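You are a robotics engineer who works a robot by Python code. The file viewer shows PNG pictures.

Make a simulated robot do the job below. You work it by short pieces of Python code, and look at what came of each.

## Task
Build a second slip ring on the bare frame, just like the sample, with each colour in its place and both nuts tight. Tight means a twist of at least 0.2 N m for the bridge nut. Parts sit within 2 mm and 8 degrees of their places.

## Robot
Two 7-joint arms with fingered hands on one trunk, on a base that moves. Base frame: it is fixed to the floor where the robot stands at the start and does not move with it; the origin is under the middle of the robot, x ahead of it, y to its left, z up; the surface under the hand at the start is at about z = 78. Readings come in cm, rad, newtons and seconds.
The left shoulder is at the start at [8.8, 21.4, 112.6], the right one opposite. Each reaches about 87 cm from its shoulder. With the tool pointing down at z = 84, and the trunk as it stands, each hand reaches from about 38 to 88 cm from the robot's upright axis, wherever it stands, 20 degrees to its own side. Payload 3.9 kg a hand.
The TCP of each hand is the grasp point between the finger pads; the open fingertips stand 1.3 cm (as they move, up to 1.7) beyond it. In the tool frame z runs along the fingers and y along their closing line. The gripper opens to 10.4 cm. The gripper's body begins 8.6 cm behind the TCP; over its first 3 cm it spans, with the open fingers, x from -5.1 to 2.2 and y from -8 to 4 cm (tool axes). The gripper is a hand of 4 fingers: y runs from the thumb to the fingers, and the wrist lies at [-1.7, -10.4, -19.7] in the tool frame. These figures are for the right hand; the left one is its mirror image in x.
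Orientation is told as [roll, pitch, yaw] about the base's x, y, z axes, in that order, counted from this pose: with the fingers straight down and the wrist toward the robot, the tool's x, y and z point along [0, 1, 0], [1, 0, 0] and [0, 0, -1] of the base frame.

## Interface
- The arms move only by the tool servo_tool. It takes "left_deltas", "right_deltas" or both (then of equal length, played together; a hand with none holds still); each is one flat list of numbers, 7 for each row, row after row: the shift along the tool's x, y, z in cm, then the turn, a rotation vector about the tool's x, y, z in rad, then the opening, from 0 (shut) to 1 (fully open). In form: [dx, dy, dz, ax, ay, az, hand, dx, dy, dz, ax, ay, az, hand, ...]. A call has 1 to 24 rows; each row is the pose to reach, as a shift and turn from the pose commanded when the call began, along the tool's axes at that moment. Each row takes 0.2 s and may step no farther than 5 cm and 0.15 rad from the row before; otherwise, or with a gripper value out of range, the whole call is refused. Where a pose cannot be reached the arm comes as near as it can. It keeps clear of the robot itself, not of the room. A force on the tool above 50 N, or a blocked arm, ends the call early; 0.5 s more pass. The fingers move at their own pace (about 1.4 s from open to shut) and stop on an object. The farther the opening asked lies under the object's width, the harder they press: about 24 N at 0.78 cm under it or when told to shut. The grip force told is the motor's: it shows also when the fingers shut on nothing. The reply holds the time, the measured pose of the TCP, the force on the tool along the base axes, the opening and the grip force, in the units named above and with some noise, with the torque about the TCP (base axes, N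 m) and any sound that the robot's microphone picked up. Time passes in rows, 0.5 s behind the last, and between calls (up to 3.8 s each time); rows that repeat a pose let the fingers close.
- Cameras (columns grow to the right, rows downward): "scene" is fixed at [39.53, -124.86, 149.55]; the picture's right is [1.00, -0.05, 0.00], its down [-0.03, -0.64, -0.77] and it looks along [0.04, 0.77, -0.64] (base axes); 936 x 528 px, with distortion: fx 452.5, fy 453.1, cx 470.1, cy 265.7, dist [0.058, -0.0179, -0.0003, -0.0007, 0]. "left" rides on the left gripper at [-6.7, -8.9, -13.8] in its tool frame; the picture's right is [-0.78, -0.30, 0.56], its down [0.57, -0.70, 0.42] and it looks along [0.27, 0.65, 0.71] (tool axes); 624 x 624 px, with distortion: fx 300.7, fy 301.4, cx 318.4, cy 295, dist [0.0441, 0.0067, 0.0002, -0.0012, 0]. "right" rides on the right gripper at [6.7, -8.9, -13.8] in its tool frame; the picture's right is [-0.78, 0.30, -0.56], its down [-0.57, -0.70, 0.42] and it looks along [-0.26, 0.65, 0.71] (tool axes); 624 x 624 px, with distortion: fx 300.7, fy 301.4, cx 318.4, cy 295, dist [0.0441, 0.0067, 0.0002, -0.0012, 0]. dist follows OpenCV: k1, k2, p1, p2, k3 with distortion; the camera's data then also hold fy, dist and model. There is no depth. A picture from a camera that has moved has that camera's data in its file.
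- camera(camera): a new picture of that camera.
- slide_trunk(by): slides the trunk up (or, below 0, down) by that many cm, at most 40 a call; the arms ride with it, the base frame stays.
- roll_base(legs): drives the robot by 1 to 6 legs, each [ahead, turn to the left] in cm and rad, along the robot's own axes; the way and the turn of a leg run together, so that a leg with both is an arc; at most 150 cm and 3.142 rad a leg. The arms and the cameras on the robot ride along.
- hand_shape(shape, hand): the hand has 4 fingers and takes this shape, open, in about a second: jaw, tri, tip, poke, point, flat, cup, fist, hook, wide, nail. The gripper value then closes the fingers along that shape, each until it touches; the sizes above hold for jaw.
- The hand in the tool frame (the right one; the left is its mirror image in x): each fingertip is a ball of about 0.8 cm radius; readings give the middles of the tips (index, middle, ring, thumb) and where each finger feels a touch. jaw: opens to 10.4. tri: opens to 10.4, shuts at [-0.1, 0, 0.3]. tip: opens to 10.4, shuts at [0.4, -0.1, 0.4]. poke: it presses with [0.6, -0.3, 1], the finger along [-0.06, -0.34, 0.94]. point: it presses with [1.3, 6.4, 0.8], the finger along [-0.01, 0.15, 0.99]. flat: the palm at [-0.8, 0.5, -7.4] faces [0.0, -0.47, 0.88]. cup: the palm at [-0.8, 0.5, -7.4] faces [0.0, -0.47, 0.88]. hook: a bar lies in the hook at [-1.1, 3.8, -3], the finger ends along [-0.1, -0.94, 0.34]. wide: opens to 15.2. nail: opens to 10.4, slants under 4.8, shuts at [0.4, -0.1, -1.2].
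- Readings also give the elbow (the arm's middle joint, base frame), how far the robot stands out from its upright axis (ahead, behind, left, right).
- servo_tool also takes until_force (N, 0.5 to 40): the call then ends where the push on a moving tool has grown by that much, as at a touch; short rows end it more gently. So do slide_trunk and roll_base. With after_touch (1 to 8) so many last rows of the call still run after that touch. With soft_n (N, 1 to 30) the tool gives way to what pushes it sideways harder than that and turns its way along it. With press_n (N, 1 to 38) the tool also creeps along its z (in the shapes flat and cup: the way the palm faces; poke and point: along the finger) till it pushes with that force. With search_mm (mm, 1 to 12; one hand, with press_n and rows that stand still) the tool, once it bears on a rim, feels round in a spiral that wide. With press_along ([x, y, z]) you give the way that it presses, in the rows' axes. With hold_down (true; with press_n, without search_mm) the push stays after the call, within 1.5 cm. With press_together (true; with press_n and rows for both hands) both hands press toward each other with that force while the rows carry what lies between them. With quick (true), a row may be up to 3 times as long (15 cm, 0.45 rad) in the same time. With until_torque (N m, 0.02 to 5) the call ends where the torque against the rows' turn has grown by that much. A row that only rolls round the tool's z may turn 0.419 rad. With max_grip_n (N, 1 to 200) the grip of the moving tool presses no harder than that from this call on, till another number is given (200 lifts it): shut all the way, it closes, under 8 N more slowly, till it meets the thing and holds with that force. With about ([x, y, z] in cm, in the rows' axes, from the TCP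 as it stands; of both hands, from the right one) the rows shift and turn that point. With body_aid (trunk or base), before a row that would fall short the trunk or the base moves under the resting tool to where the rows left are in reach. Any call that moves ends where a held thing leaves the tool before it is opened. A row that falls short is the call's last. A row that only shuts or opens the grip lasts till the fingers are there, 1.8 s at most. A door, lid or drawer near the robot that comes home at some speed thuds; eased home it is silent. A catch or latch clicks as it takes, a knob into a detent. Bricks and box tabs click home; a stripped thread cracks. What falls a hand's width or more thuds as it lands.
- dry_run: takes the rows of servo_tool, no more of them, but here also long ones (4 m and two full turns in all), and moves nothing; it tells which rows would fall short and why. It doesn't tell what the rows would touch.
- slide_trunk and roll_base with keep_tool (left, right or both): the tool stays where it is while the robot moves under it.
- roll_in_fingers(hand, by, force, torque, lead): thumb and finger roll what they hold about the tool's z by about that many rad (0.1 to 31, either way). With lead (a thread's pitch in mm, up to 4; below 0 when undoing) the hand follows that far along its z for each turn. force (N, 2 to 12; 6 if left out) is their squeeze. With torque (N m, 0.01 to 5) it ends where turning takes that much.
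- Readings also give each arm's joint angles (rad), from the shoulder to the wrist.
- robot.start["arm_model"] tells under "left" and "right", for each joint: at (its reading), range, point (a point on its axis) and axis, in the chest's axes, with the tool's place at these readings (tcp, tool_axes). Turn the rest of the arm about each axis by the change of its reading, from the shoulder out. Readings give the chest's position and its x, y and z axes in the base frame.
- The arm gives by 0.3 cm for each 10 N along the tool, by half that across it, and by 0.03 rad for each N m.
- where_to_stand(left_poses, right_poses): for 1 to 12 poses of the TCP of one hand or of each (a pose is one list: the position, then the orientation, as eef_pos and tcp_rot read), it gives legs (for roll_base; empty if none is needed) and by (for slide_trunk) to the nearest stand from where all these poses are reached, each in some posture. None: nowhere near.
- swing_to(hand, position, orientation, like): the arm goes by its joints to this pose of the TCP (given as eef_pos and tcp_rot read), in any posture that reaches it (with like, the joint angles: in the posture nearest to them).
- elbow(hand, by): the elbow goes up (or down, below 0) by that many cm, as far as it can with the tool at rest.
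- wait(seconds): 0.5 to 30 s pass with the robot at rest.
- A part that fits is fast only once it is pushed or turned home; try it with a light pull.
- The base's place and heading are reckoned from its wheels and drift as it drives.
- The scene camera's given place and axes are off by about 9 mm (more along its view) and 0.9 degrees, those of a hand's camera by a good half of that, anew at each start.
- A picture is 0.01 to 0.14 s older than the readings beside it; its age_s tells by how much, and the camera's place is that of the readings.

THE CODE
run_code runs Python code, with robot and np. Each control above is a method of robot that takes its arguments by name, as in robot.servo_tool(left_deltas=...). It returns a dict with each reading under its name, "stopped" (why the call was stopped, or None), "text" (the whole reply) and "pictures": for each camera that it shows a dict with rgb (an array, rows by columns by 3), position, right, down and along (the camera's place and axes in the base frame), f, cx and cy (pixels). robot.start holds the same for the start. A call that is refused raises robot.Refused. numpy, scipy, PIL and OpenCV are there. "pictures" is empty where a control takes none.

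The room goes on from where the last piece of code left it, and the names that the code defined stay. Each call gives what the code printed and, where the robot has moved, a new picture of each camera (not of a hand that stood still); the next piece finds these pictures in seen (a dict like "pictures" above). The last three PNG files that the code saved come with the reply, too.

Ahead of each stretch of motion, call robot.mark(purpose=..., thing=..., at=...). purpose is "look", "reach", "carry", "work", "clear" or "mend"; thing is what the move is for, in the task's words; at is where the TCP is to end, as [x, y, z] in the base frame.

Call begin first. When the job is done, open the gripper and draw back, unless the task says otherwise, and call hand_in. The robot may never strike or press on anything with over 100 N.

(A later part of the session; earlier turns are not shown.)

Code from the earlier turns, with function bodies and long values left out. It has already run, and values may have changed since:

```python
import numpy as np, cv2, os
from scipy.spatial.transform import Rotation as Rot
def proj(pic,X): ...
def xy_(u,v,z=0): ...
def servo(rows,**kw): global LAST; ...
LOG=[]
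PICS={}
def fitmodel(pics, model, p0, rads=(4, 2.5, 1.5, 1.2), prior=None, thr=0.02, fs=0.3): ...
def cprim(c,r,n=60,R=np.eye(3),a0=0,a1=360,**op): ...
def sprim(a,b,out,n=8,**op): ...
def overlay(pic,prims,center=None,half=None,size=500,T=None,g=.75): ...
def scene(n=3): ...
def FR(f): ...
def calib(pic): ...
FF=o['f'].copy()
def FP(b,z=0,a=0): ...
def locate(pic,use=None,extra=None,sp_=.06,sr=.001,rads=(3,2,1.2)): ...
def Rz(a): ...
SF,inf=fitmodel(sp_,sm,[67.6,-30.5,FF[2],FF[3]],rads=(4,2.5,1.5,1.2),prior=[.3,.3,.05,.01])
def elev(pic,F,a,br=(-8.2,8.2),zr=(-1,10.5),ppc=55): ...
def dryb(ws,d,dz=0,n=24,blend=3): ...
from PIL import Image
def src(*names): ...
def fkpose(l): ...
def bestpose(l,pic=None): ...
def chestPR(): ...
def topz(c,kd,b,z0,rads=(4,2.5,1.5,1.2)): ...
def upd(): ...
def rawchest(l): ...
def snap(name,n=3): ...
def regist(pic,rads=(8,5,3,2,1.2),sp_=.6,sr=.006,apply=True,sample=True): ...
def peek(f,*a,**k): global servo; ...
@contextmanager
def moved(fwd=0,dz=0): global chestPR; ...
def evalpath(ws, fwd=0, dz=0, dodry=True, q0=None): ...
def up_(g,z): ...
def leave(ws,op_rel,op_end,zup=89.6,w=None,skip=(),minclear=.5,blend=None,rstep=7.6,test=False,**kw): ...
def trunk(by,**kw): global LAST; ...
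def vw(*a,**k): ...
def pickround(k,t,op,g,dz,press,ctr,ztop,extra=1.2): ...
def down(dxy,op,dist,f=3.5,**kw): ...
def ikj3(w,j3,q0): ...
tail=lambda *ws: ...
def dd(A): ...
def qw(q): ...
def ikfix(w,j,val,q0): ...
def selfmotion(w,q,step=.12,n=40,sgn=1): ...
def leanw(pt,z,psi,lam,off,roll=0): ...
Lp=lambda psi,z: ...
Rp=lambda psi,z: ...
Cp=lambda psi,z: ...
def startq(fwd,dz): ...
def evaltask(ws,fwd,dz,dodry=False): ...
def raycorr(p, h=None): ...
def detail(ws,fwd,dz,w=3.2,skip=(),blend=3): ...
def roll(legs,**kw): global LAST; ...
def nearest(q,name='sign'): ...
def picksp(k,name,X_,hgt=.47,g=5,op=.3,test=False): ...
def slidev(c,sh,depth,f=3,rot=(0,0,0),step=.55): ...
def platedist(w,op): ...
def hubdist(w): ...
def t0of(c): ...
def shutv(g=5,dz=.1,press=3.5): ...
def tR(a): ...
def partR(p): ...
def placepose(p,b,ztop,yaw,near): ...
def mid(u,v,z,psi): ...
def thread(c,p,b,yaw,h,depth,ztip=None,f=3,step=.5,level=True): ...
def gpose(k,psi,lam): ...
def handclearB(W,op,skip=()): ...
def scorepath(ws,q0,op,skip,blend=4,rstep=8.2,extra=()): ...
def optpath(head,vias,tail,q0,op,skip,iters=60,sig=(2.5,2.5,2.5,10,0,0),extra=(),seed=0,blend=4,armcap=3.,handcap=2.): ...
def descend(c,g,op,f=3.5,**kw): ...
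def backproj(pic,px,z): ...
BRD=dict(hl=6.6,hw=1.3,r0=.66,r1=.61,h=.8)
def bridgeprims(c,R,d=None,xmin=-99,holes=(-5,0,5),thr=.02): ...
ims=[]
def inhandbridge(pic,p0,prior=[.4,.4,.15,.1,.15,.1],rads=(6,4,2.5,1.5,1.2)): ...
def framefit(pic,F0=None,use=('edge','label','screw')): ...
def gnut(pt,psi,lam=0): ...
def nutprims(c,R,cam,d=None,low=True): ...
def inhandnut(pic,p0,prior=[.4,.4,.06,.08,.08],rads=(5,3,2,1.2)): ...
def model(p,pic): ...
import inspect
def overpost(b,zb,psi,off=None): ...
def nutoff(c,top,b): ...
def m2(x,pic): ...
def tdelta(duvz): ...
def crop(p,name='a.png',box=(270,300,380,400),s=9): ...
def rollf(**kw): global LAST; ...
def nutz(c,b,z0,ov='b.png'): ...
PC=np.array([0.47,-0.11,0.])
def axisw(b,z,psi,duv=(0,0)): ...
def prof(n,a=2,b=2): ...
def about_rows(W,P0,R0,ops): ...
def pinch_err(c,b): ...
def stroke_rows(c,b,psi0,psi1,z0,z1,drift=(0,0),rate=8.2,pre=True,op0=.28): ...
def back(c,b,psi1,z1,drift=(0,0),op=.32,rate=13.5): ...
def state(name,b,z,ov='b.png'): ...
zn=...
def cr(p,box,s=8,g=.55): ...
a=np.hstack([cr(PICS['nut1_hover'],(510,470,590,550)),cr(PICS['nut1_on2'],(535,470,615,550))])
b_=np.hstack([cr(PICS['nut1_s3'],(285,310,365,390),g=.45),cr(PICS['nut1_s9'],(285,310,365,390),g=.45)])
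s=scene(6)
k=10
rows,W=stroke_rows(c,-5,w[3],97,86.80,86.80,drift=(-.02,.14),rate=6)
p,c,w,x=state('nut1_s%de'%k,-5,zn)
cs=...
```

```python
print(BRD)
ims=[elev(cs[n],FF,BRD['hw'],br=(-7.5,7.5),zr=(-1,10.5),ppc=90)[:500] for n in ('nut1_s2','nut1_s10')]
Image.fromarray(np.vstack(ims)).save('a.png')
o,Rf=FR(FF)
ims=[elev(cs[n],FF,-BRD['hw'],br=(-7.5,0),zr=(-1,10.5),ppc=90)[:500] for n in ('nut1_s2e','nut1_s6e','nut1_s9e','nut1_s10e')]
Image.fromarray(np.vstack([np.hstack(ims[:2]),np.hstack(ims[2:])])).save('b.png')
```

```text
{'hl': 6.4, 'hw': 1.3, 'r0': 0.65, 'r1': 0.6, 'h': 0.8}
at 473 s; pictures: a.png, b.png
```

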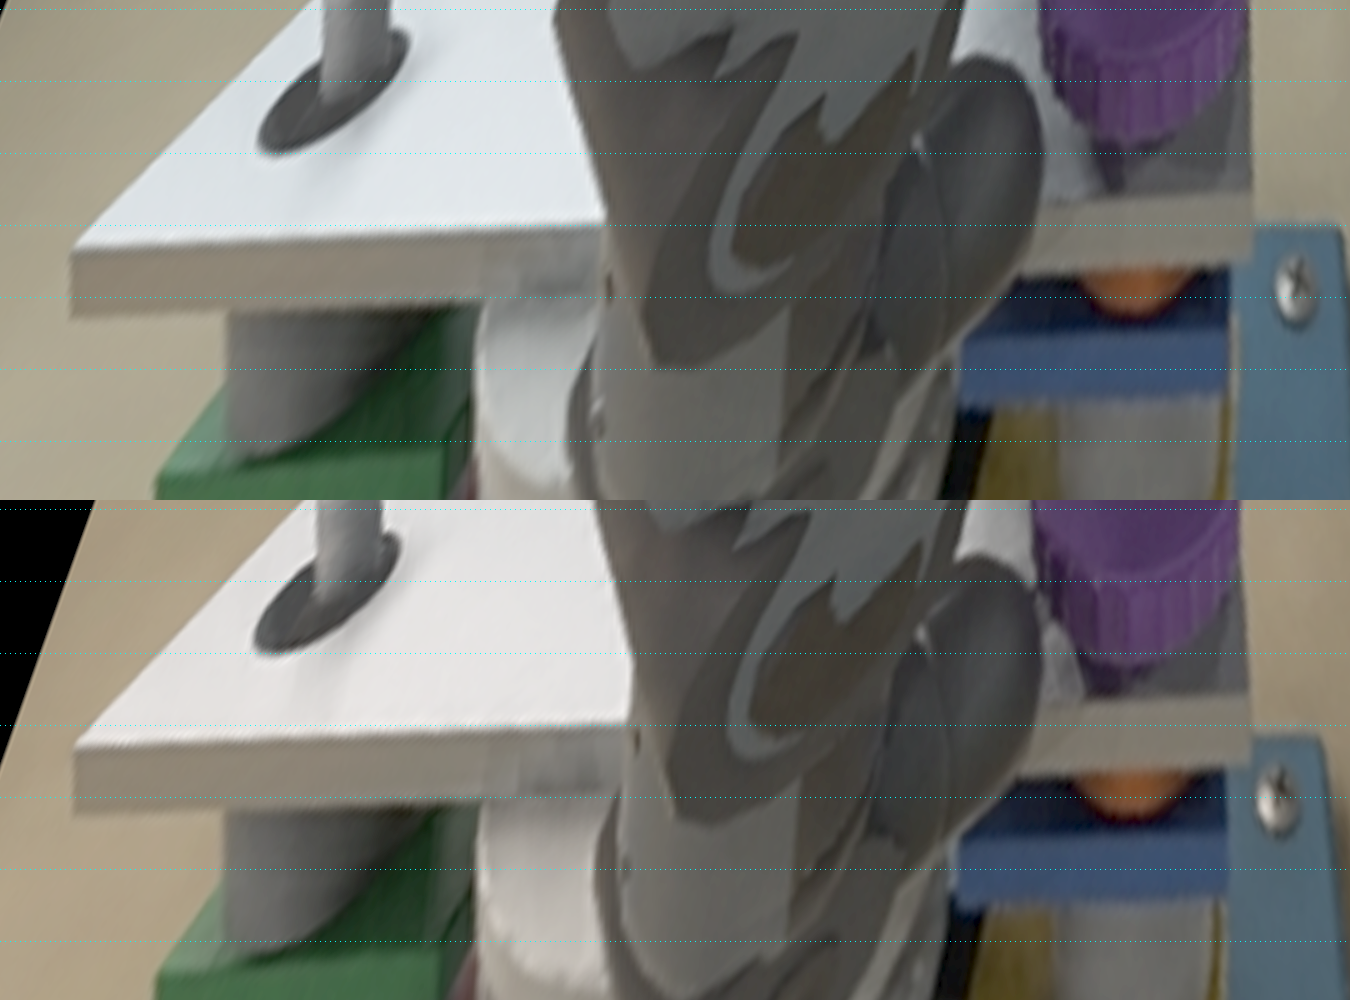

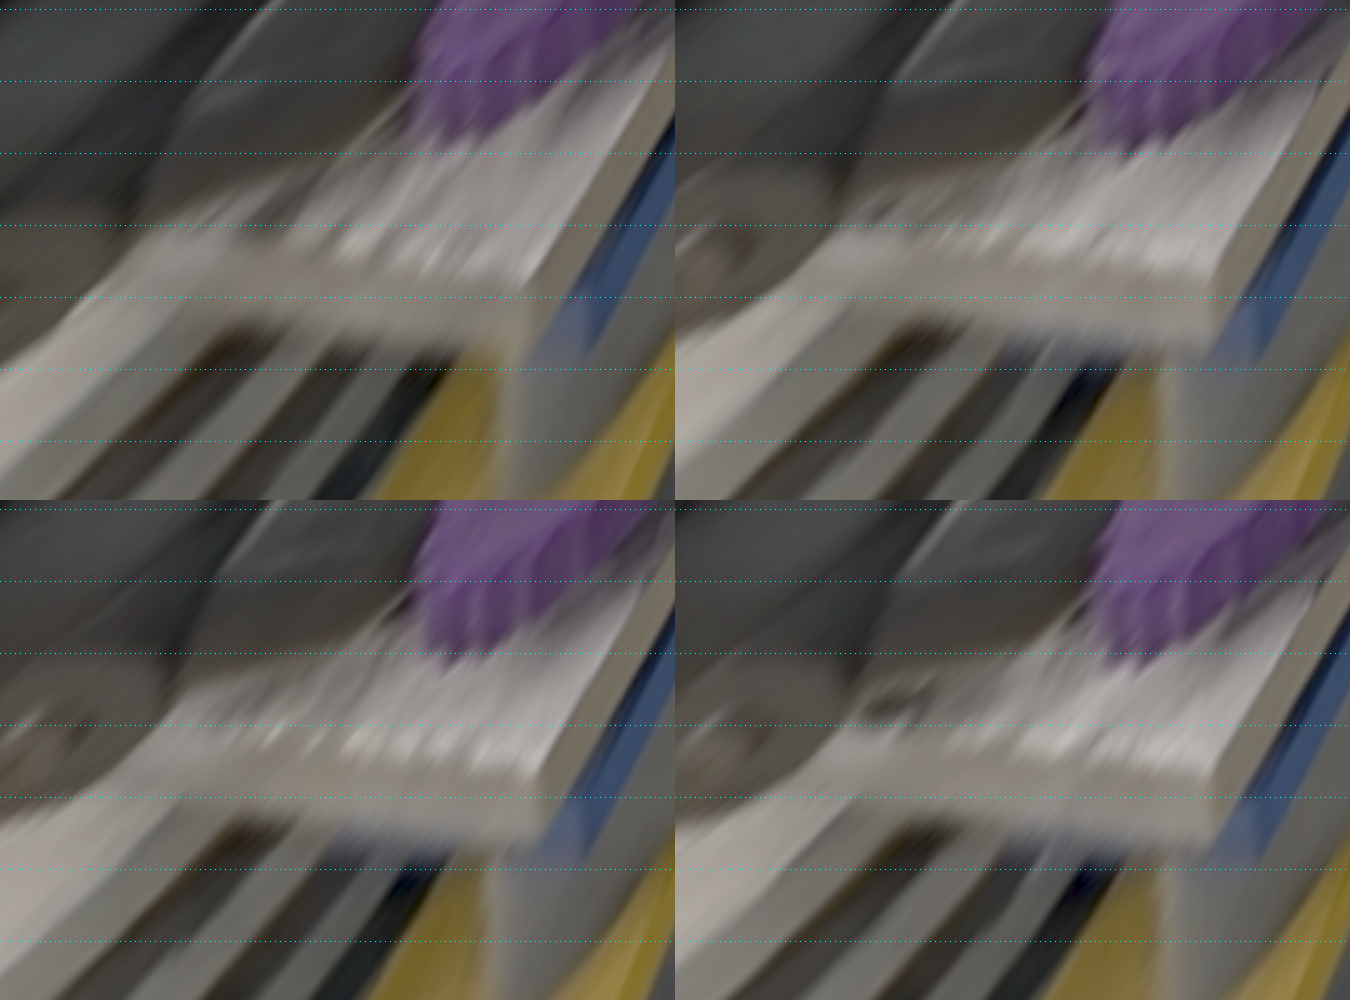

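```python
o,Rf=FR(FF)
def brpose(x):  # a,b,z(top above plate),yaw,tilt about a (left end up +)
    Rb=Rf@Rot.from_euler('zx',[x[3],x[4]]).as_matrix()@Rot.from_euler('z',np.pi/2).as_matrix()
    return o+Rf@np.array(x[:3]),Rb
def brmodel(x,q):
    cc,Rb=brpose(x);d=BRD;T=lambda *p:cc+Rb@np.array(p,float);ex,ey,ez=Rb.T;m=[]
    cam=(q['position']-cc)@Rb
    for s in (1,-1):
        m.append(sprim(T(-d['hl'],s*d['hw'],0),T(d['hl'],s*d['hw'],0),s*ey,50,thr=.02,w=.6))
        m.append(sprim(T(s*d['hl'],-d['hw'],0),T(s*d['hl'],d['hw'],0),s*ex,14,thr=.02,w=.6))
        if s*cam[1]>d['hw']+2: m.append(sprim(T(-d['hl'],s*d['hw'],-.8),T(d['hl'],s*d['hw'],-.8),s*ey,50,thr=.02,w=.6))
        if s*cam[0]>d['hl']+2: m.append(sprim(T(s*d['hl'],-d['hw'],-.8),T(s*d['hl'],d['hw'],-.8),s*ex,14,thr=.02,w=.6))
    m.append(cprim(T(5,0,0),d['r1'],30,Rb,thr=.02))
    return m
for names in (('nut1_r1','nut1_s2'),('nut1_s10','nut1_s10e')):
    pcs=[cs[n] for n in names]
    x,inf=fitmodel(pcs,brmodel,np.array([0,0,8.1,-.04,0.]),rads=(3,2,1.2,1.2),prior=np.array([.05,.05,.2,.05,.02]))
    print(names,x[:3].round(3),np.degrees(x[3:]).round(2),inf['n'],inf['of'],round(inf['rms'],2))
    Image.fromarray(np.hstack([overlay(q,brmodel(x,q),size=750,T=inf['T'][i]) for i,q in enumerate(pcs)])).save('a.png' if names[0]=='nut1_r1' else 'b.png')
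```

```text
('nut1_r1', 'nut1_s2') [0.009 0.045 8.077] [-1.83  0.02] 316 430 0.18
('nut1_s10', 'nut1_s10e') [0.019 0.035 8.084] [-1.8   0.06] 262 430 0.2
at 473 s; pictures: a.png, b.png
```

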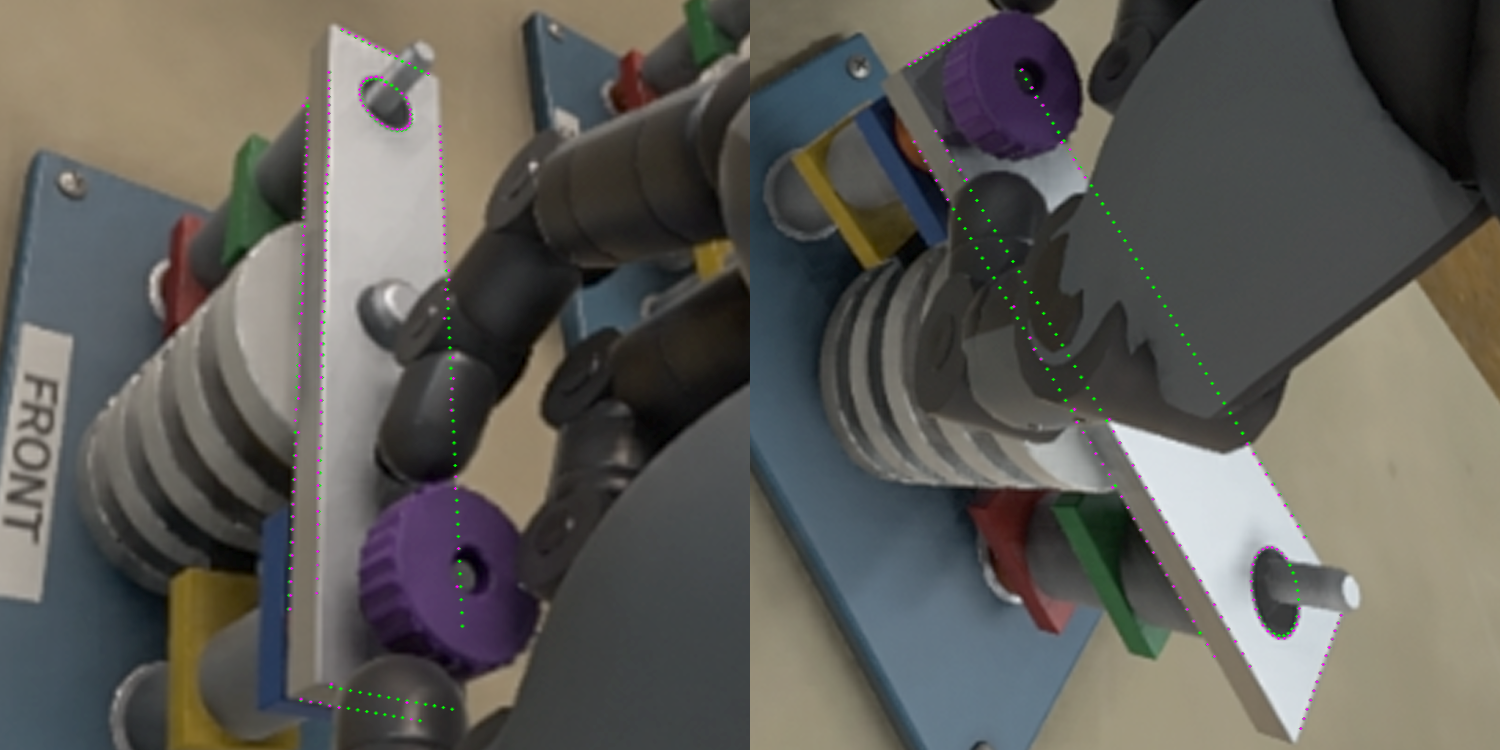

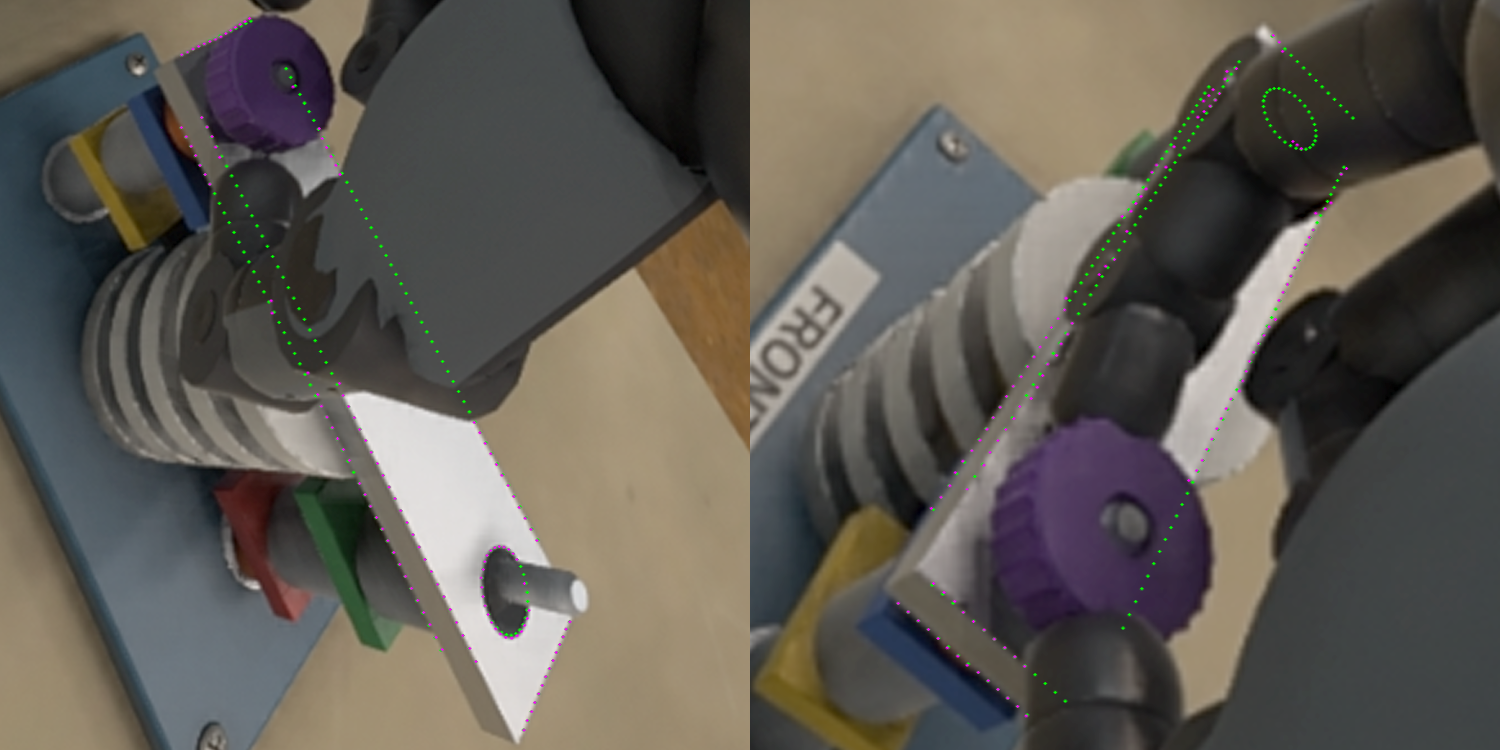

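```python
k=11
r=back(c,-5,212,86.85,drift=(0.02,-0.15))
p,c,w,x=state('nut1_s%d'%k,-5,88.5)
assert np.abs(pinch_err(c,-5)).max()<.35
rows,W=stroke_rows(c,-5,w[3],97,86.78,86.78,drift=(-.02,.14),rate=6)
r=servo(rows,about=[float(x) for x in PC],max_grip_n=16,until_torque=0.1)
p,c,w,x=state('nut1_s%de'%k,-5,88.48)
crop(p)
```

```text
t 476.2 wp [  49.45  -49.98   86.79 -147.59   -0.11   -0.11] F [-0.5, -0.1, -1.0] T [-0.02, 0.01, -0.01] open 3.42 grip 0.1 stopped None
   q [-0.967, 0.998, 0.372, 2.018, 1.314, -1.794, -2.793] elbow [ 33. -63. 122.] chestz 129.03 tips [[0.82, 2.45, -1.15], [-1.09, -0.41, -4.62], [-3.01, -0.75, -5.51], [0.11, -2.57, -1.25]]
   extra {"right joints allow a turn about the tool's z of": [3.316, -0.524]}
locate nut1_s11 [ 0.14  0.07 -0.11] [-0.0003  0.0003 -0.0002] 97 0.19
   true [ 49.47 -49.91  86.83 212.35  -0.09  -0.09] pinch err [0.02 0.02]
nut top [-0.032  0.001 88.409] 75 100 0.25
t 482.1 wp [ 50.14 -49.99  86.77  97.     0.23  -0.17] F [-0.9, -0.5, 0.0] T [0.05, -0.01, 0.03] open 2.0 grip 6.9 stopped None
   q [-0.913, 0.372, 0.86, 1.92, 1.559, -1.487, -1.518] elbow [ 19. -60. 113.] chestz 129.16 tips [[0.89, 1.56, -1.18], [-1.05, -0.23, -5.72], [-3.0, -0.45, -6.42], [0.15, -1.86, -1.37]]
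   extra {'right_touch': [[0.7, 1.15, -1.12], None, None, [0.38, -1.42, -1.43]], "right joints allow a turn about the tool's z of": [1.222, -2.443]}
locate nut1_s11e [ 0.22 -0.12 -0.03] [-0.0002 -0.0003  0.    ] 87 0.18
   true [ 50.25 -50.18  86.81  96.94   0.17  -0.23] pinch err [-0.   -0.07]
nut top [-0.022  0.028 88.45 ] 69 100 0.31
at 482 s; pictures: scene, b.png, a.png
```

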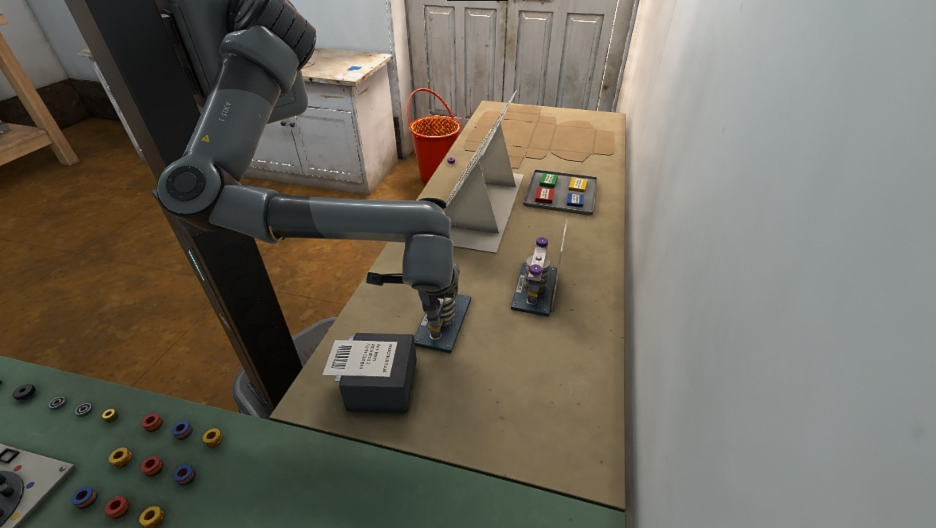

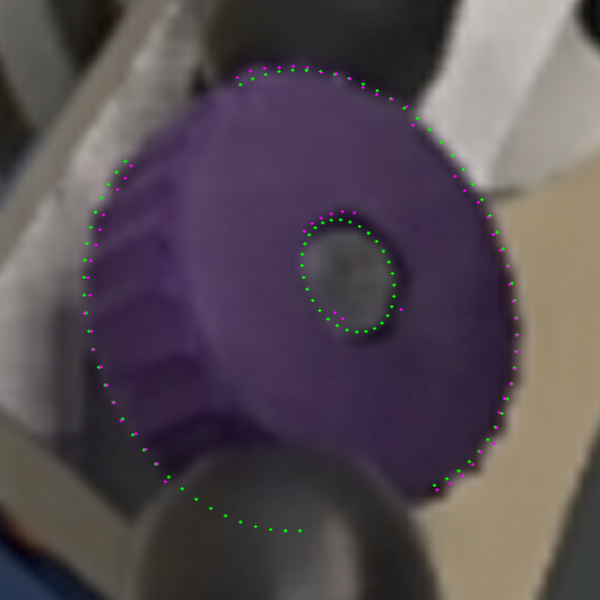

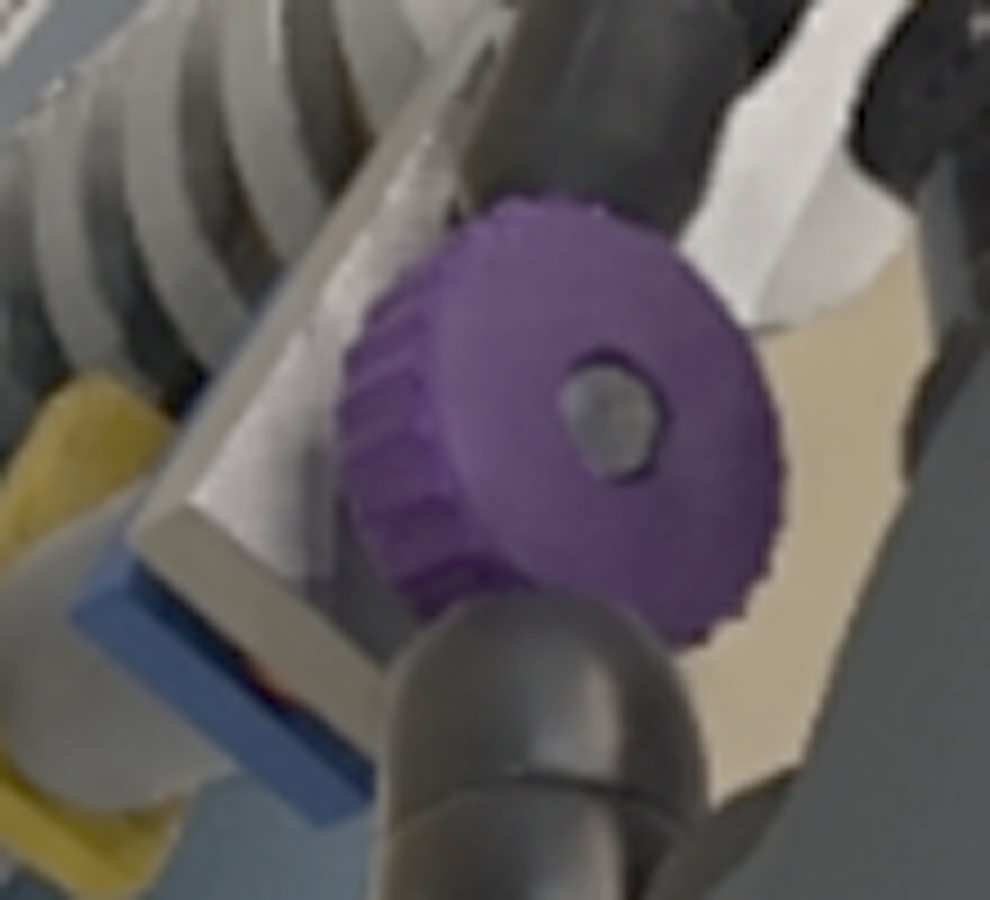

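```python
print([ (l['time'],k,v) for l in LOG[-30:] for k,v in l.items() if 'sound' in k.lower() or 'heard' in k.lower()])
print([l['time'] for l in LOG if 'sound' in l.get('text','').lower()])
for n in PICS:
    if n.startswith('nut1_s') and n not in cs: cs[n]=locate(PICS[n])
def nutview(q,b,fov=3.4,n=330,zc=9.0):
    # view with the post's axis upright, centred on the axis
    X=xy_(*FP(b,zc));d=X-q['position'];L=np.linalg.norm(d);d/=L
    ex=np.cross(d,[0,0,1.]);ex/=np.linalg.norm(ex);ey=np.cross(d,ex)
    g=(np.arange(n)-n/2+.5)*fov/n;Pw=X+g[None,:,None]*ex+g[:,None,None]*ey
    uv=proj(q,Pw.reshape(-1,3))[...,:2].reshape(n,n,2).astype(np.float32)
    im=cv2.remap(q['rgb'],uv[...,0],uv[...,1],cv2.INTER_CUBIC);im=(255*(im/255.)**.5).astype(np.uint8)
    return im
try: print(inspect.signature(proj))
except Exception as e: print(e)
src('proj')
```

```text
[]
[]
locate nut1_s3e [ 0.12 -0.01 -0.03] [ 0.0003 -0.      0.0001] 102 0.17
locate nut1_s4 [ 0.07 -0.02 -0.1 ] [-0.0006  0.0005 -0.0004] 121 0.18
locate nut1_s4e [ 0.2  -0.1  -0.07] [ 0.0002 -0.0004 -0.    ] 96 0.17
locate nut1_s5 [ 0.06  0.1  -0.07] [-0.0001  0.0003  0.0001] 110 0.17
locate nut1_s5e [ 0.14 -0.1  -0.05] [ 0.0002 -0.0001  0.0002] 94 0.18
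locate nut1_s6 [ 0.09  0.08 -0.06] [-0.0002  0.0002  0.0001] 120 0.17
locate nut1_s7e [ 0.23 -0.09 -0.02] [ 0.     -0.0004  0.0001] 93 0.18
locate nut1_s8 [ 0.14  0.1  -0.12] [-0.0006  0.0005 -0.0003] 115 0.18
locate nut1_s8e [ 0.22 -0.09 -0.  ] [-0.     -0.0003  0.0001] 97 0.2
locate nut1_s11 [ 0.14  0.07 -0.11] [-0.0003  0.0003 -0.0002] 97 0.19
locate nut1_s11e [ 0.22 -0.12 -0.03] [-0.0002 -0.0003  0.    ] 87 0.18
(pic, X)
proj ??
at 482 s; pictures: none, as the robot has not moved
```

```python
def sheet(names,b=-5,cols=4,n=360,fov=3.6,zc=8.9):
    ims=[]
    for nm in names:
        im=nutview(cs[nm],b,fov,n,zc).copy();cv2.putText(im,nm[5:],(5,20),0,.6,(255,255,0),1)
        for y in range(30,n,50): im[y,::6]=(0,255,255)
        ims.append(im)
    while len(ims)%cols: ims.append(np.zeros_like(ims[0]))
    return np.vstack([np.hstack(ims[i:i+cols]) for i in range(0,len(ims),cols)])
Image.fromarray(sheet(['nut1_s%d'%k for k in (2,5,6,7,8,9,10,11)],n=400)).save('a.png')
Image.fromarray(sheet(['nut1_s%de'%k for k in (2,5,6,7,8,9,10,11)],n=400)).save('b.png')
```

```text
at 482 s; pictures: a.png, b.png
```

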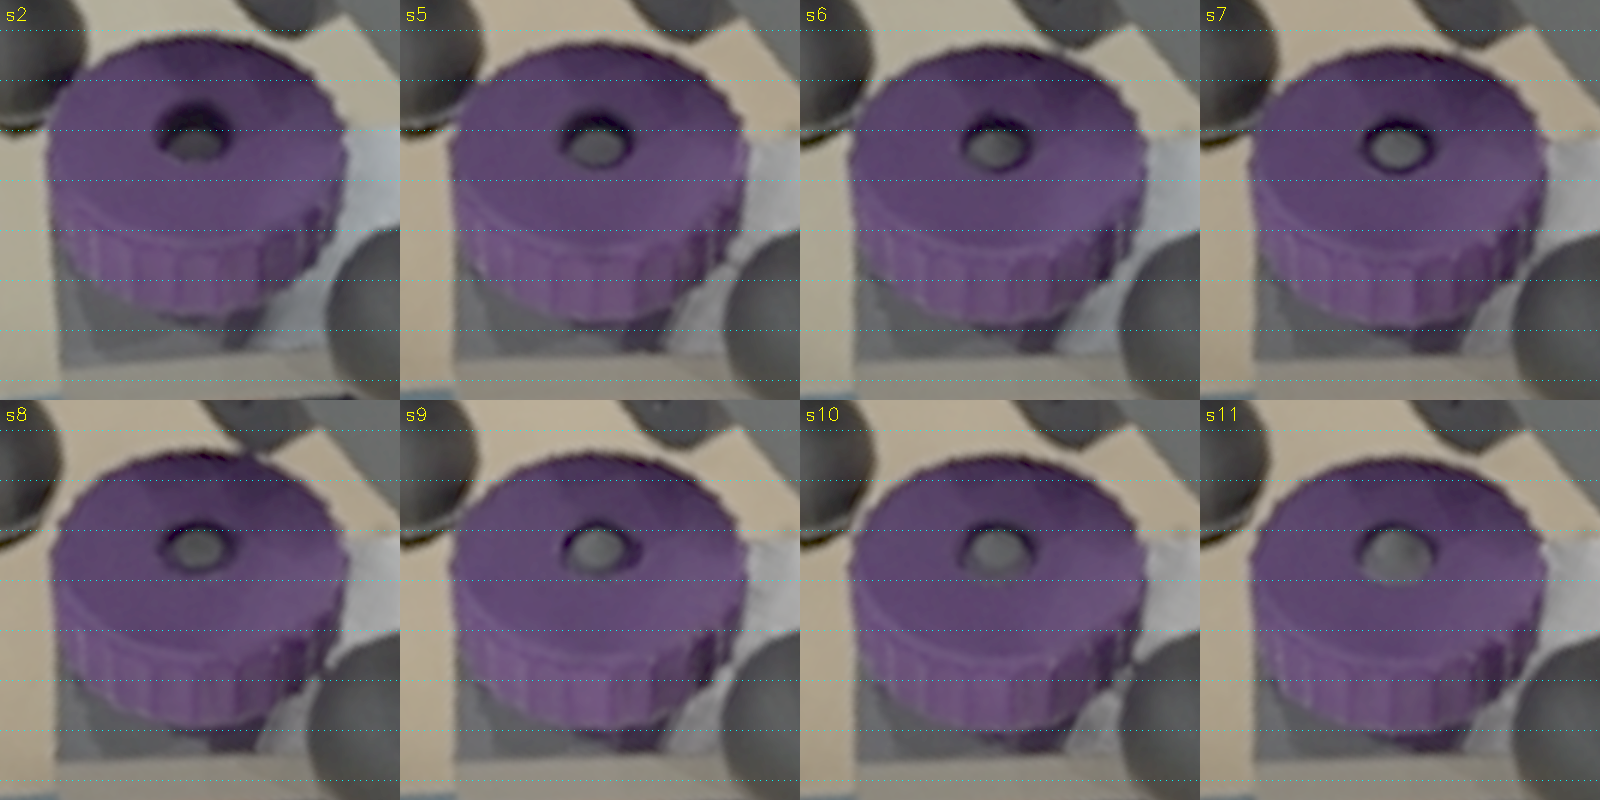

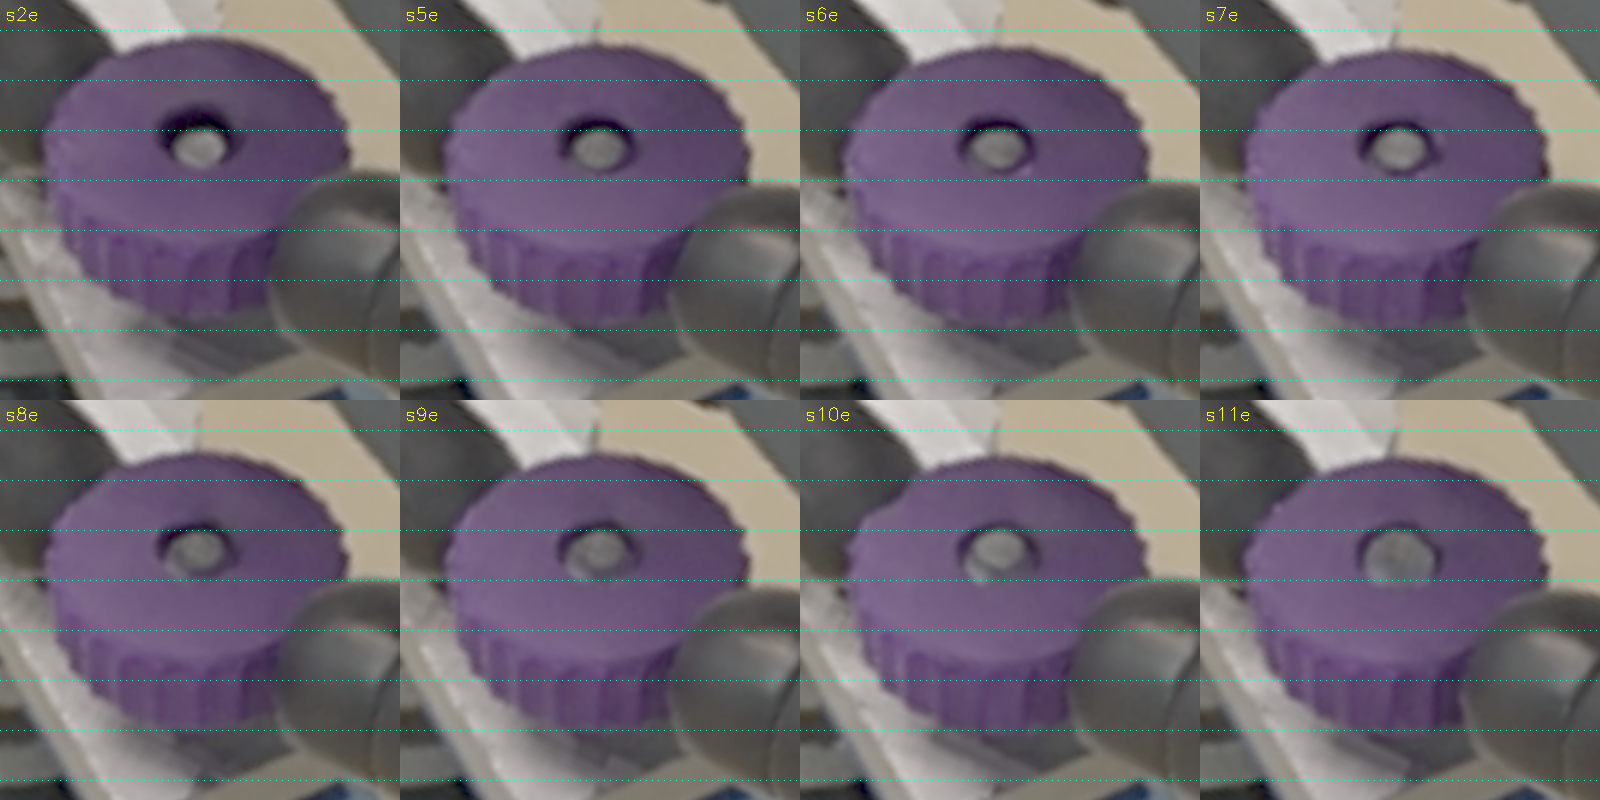

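```python
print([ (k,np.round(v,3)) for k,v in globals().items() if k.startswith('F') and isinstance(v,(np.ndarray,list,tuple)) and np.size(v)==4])
print(list(PICS.keys()))
src('FR')
```

```text
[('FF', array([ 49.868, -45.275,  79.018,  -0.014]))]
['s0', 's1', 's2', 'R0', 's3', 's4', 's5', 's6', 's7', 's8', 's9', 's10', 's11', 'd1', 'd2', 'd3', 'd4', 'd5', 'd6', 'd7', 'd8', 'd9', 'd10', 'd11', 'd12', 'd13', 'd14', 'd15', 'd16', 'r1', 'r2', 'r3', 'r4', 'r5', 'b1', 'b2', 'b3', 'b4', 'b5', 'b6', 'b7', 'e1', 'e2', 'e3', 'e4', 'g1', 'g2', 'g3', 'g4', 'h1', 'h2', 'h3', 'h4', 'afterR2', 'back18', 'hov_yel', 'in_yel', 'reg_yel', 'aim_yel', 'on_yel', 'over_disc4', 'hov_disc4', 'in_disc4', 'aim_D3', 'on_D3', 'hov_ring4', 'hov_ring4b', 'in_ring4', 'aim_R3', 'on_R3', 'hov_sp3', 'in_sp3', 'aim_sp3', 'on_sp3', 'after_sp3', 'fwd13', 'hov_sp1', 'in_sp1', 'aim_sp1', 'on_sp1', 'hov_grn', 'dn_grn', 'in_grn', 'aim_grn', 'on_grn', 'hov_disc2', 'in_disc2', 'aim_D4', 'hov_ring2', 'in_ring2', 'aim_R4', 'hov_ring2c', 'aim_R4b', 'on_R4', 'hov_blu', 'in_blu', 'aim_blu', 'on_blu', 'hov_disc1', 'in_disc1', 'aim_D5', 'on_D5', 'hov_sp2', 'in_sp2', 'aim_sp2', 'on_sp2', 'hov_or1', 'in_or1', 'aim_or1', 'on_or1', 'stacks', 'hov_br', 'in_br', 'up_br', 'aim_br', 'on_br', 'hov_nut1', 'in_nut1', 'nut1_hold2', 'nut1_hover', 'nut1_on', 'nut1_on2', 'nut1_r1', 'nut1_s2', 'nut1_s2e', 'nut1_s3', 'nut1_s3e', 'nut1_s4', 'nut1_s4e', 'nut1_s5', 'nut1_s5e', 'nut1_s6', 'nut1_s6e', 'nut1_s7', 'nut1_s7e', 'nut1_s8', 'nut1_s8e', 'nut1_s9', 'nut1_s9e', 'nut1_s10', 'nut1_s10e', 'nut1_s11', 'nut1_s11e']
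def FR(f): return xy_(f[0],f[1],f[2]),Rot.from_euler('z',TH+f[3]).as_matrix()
at 482 s; pictures: none, as the robot has not moved
```

```python
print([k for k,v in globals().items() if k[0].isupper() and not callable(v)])
src('env')
Xs=xy_(69.5,-30,84)
res=[]
for n,q in PICS.items():
    try:
        if q['rgb'].shape[0]!=624: continue
        cq=calib(q) if 'read' in q else q
        d=Xs-np.array(cq['position']);uv=proj(cq,Xs[None])[0]
        if d@np.array(cq['along'])>0 and 30<uv[0]<594 and 30<uv[1]<594: res.append((round(np.linalg.norm(d),1),n,uv[:2].round(0)))
    except Exception as e: pass
print(sorted(res,key=lambda x:x[0])[:40])
```

```text
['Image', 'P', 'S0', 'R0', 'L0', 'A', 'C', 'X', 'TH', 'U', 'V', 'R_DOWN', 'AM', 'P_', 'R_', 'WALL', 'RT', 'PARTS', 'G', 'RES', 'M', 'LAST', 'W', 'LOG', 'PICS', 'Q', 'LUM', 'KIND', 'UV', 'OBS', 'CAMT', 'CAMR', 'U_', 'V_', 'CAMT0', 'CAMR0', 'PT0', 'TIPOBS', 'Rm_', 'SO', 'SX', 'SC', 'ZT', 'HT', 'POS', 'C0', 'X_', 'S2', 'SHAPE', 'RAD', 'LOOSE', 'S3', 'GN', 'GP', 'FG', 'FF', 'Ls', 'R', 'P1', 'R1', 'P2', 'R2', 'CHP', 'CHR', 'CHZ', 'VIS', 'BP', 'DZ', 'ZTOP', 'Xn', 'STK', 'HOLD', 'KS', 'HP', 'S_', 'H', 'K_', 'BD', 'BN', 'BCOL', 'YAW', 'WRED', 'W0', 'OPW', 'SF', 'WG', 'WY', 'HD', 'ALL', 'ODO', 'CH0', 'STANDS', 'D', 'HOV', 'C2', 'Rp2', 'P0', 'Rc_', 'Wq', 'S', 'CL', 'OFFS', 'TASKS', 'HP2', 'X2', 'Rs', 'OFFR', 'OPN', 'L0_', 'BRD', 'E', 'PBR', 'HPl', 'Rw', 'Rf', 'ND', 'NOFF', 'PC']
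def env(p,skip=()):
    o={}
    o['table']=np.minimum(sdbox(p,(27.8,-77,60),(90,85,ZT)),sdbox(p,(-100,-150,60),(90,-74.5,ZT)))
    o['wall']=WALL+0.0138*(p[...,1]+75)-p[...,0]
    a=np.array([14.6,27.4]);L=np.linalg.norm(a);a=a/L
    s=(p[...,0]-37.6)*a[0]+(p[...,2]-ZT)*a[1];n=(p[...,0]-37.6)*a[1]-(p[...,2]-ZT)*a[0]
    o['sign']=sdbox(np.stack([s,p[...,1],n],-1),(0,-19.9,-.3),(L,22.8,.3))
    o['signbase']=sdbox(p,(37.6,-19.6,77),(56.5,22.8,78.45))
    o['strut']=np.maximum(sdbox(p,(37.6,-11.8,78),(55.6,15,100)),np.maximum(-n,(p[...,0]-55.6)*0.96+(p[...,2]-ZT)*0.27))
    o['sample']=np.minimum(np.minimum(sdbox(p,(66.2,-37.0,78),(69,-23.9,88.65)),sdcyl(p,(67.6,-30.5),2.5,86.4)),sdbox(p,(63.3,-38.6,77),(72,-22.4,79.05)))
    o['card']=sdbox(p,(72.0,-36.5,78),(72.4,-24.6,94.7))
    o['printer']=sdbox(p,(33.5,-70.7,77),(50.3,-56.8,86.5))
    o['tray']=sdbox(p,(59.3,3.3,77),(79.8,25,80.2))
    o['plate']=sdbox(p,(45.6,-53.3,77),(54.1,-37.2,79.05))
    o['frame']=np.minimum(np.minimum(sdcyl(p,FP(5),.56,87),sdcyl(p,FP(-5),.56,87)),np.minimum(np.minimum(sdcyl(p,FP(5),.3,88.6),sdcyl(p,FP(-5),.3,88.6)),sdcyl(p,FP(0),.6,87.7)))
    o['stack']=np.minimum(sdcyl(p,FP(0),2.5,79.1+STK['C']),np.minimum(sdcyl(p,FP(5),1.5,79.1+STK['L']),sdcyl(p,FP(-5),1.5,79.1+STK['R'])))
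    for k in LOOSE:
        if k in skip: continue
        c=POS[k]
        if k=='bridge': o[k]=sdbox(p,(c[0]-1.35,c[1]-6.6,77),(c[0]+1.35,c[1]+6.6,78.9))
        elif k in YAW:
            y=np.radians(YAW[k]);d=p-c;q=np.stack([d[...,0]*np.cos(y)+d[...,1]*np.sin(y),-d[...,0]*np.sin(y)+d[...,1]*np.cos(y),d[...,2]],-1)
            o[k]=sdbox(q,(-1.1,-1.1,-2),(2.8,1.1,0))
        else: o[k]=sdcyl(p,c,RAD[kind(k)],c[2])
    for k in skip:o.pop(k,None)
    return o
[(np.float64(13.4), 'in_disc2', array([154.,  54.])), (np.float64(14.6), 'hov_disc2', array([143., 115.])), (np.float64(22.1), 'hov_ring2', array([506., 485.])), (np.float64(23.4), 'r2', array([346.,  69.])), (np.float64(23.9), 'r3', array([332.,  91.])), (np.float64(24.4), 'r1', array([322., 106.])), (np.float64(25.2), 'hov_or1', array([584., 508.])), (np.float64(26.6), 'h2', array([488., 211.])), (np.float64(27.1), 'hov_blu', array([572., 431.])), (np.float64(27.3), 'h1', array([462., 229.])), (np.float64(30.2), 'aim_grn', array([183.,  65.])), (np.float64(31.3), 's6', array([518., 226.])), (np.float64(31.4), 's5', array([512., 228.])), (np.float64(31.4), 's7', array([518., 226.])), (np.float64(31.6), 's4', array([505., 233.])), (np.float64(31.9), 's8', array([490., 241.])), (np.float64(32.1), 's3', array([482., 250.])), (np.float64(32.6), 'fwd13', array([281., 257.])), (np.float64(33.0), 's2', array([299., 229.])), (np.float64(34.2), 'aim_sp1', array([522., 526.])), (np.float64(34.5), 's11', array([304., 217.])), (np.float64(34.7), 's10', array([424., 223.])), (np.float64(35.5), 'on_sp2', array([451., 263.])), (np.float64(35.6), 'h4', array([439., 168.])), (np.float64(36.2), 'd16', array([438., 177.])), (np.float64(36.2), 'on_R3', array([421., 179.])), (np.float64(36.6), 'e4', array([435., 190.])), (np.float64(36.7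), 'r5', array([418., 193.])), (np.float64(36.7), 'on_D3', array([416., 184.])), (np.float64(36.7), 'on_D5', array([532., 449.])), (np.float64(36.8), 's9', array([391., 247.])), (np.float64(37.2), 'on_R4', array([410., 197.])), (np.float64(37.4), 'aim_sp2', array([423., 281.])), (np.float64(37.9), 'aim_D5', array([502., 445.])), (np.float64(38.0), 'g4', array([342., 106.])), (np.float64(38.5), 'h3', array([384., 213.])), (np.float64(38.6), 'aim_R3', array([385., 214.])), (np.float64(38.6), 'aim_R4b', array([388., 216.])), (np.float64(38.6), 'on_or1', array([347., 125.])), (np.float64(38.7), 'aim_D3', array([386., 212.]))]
at 482 s; pictures: none, as the robot has not moved
```

```python
print(SF)
def axview(q,X,fov=6,n=500):
    d=X-np.array(q['position']);L=np.linalg.norm(d);d=d/L
    ex=np.cross(d,[0,0,1.]);ex/=np.linalg.norm(ex);ey=np.cross(d,ex)
    g=(np.arange(n)-n/2+.5)*fov/n;Pw=X+g[None,:,None]*ex+g[:,None,None]*ey
    uv=proj(q,Pw.reshape(-1,3))[...,:2].reshape(n,n,2).astype(np.float32)
    im=cv2.remap(q['rgb'],uv[...,0],uv[...,1],cv2.INTER_CUBIC);im=(255*(im/255.)**.55).astype(np.uint8)
    cv2.putText(im,'%s L%.0f el%.0f'%(q.get('name',''),L,np.degrees(np.arcsin(-d[2]))),(5,20),0,.6,(255,255,0),1)
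    return im
oS,RS=FR(SF) if np.size(SF)==4 else FR([67.6,-30.5,79.02,0])
cand=[]
for n,q in PICS.items():
    try:
        if q['rgb'].shape[0]!=624 or 'read' not in q: continue
        cq=calib(q)
        for b in (5,-5):
            X=oS+RS@np.array([0,b,8.8]);d=X-np.array(cq['position']);uv=proj(cq,X[None])[0]
            if d@np.array(cq['along'])>0 and 20<uv[0]<604 and 20<uv[1]<604:
                px=cq['rgb'][int(uv[1])-3:int(uv[1])+4,int(uv[0])-3:int(uv[0])+4].reshape(-1,3).astype(float)
                if ((px[:,2]>px[:,1]*1.3)&(px[:,0]>px[:,1]*1.1)).mean()>.3: cand.append((round(np.linalg.norm(d),1),n,b,round(np.degrees(np.arcsin(-d[2]/np.linalg.norm(d))))))
    except Exception as e: pass
cand.sort();print(cand[:30])
ims=[axview(calib(PICS[n]),oS+RS@np.array([0,b,8.6]),5,400) for _,n,b,_ in cand[:12]]
Image.fromarray(np.vstack([np.hstack(ims[i:i+4]) for i in (0,4,8)])).save('a.png')
```

```text
[ 67.75056278 -30.38939256  79.00815561  -0.01947998]
[(np.float64(6.7), 'in_disc2', -5, 26), (np.float64(7.8), 'hov_disc2', -5, 41), (np.float64(17.4), 'r2', -5, 9), (np.float64(17.8), 'r3', -5, 14), (np.float64(18.2), 'r1', -5, 18), (np.float64(24.1), 'h2', 5, 7), (np.float64(24.5), 'h1', 5, 12), (np.float64(25.0), 'on_grn', -5, 18), (np.float64(25.3), 'h2', -5, 7), (np.float64(25.5), 's5', -5, 8), (np.float64(25.5), 's6', -5, 7), (np.float64(25.5), 's7', -5, 7), (np.float64(25.7), 's4', -5, 9), (np.float64(27.1), 's2', -5, 40), (np.float64(27.2), 'aim_grn', -5, 26), (np.float64(27.9), 'aim_sp1', -5, 36), (np.float64(28.4), 'fwd13', -5, 29), (np.float64(28.5), 's11', -5, 38), (np.float64(30.4), 'on_D5', -5, 23), (np.float64(30.6), 'fwd13', 5, 27), (np.float64(30.6), 'h4', -5, 18), (np.float64(31.0), 'on_R3', -5, 23), (np.float64(31.2), 'd16', -5, 13), (np.float64(31.5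), 'aim_D5', -5, 27), (np.float64(31.5), 'e4', -5, 14), (np.float64(31.6), 'on_D3', -5, 17), (np.float64(31.6), 'r5', -5, 17), (np.float64(32.3), 's2', 5, 32), (np.float64(32.7), 'g4', -5, 17), (np.float64(33.3), 'on_or1', -5, 19)]
at 482 s; pictures: a.png
```

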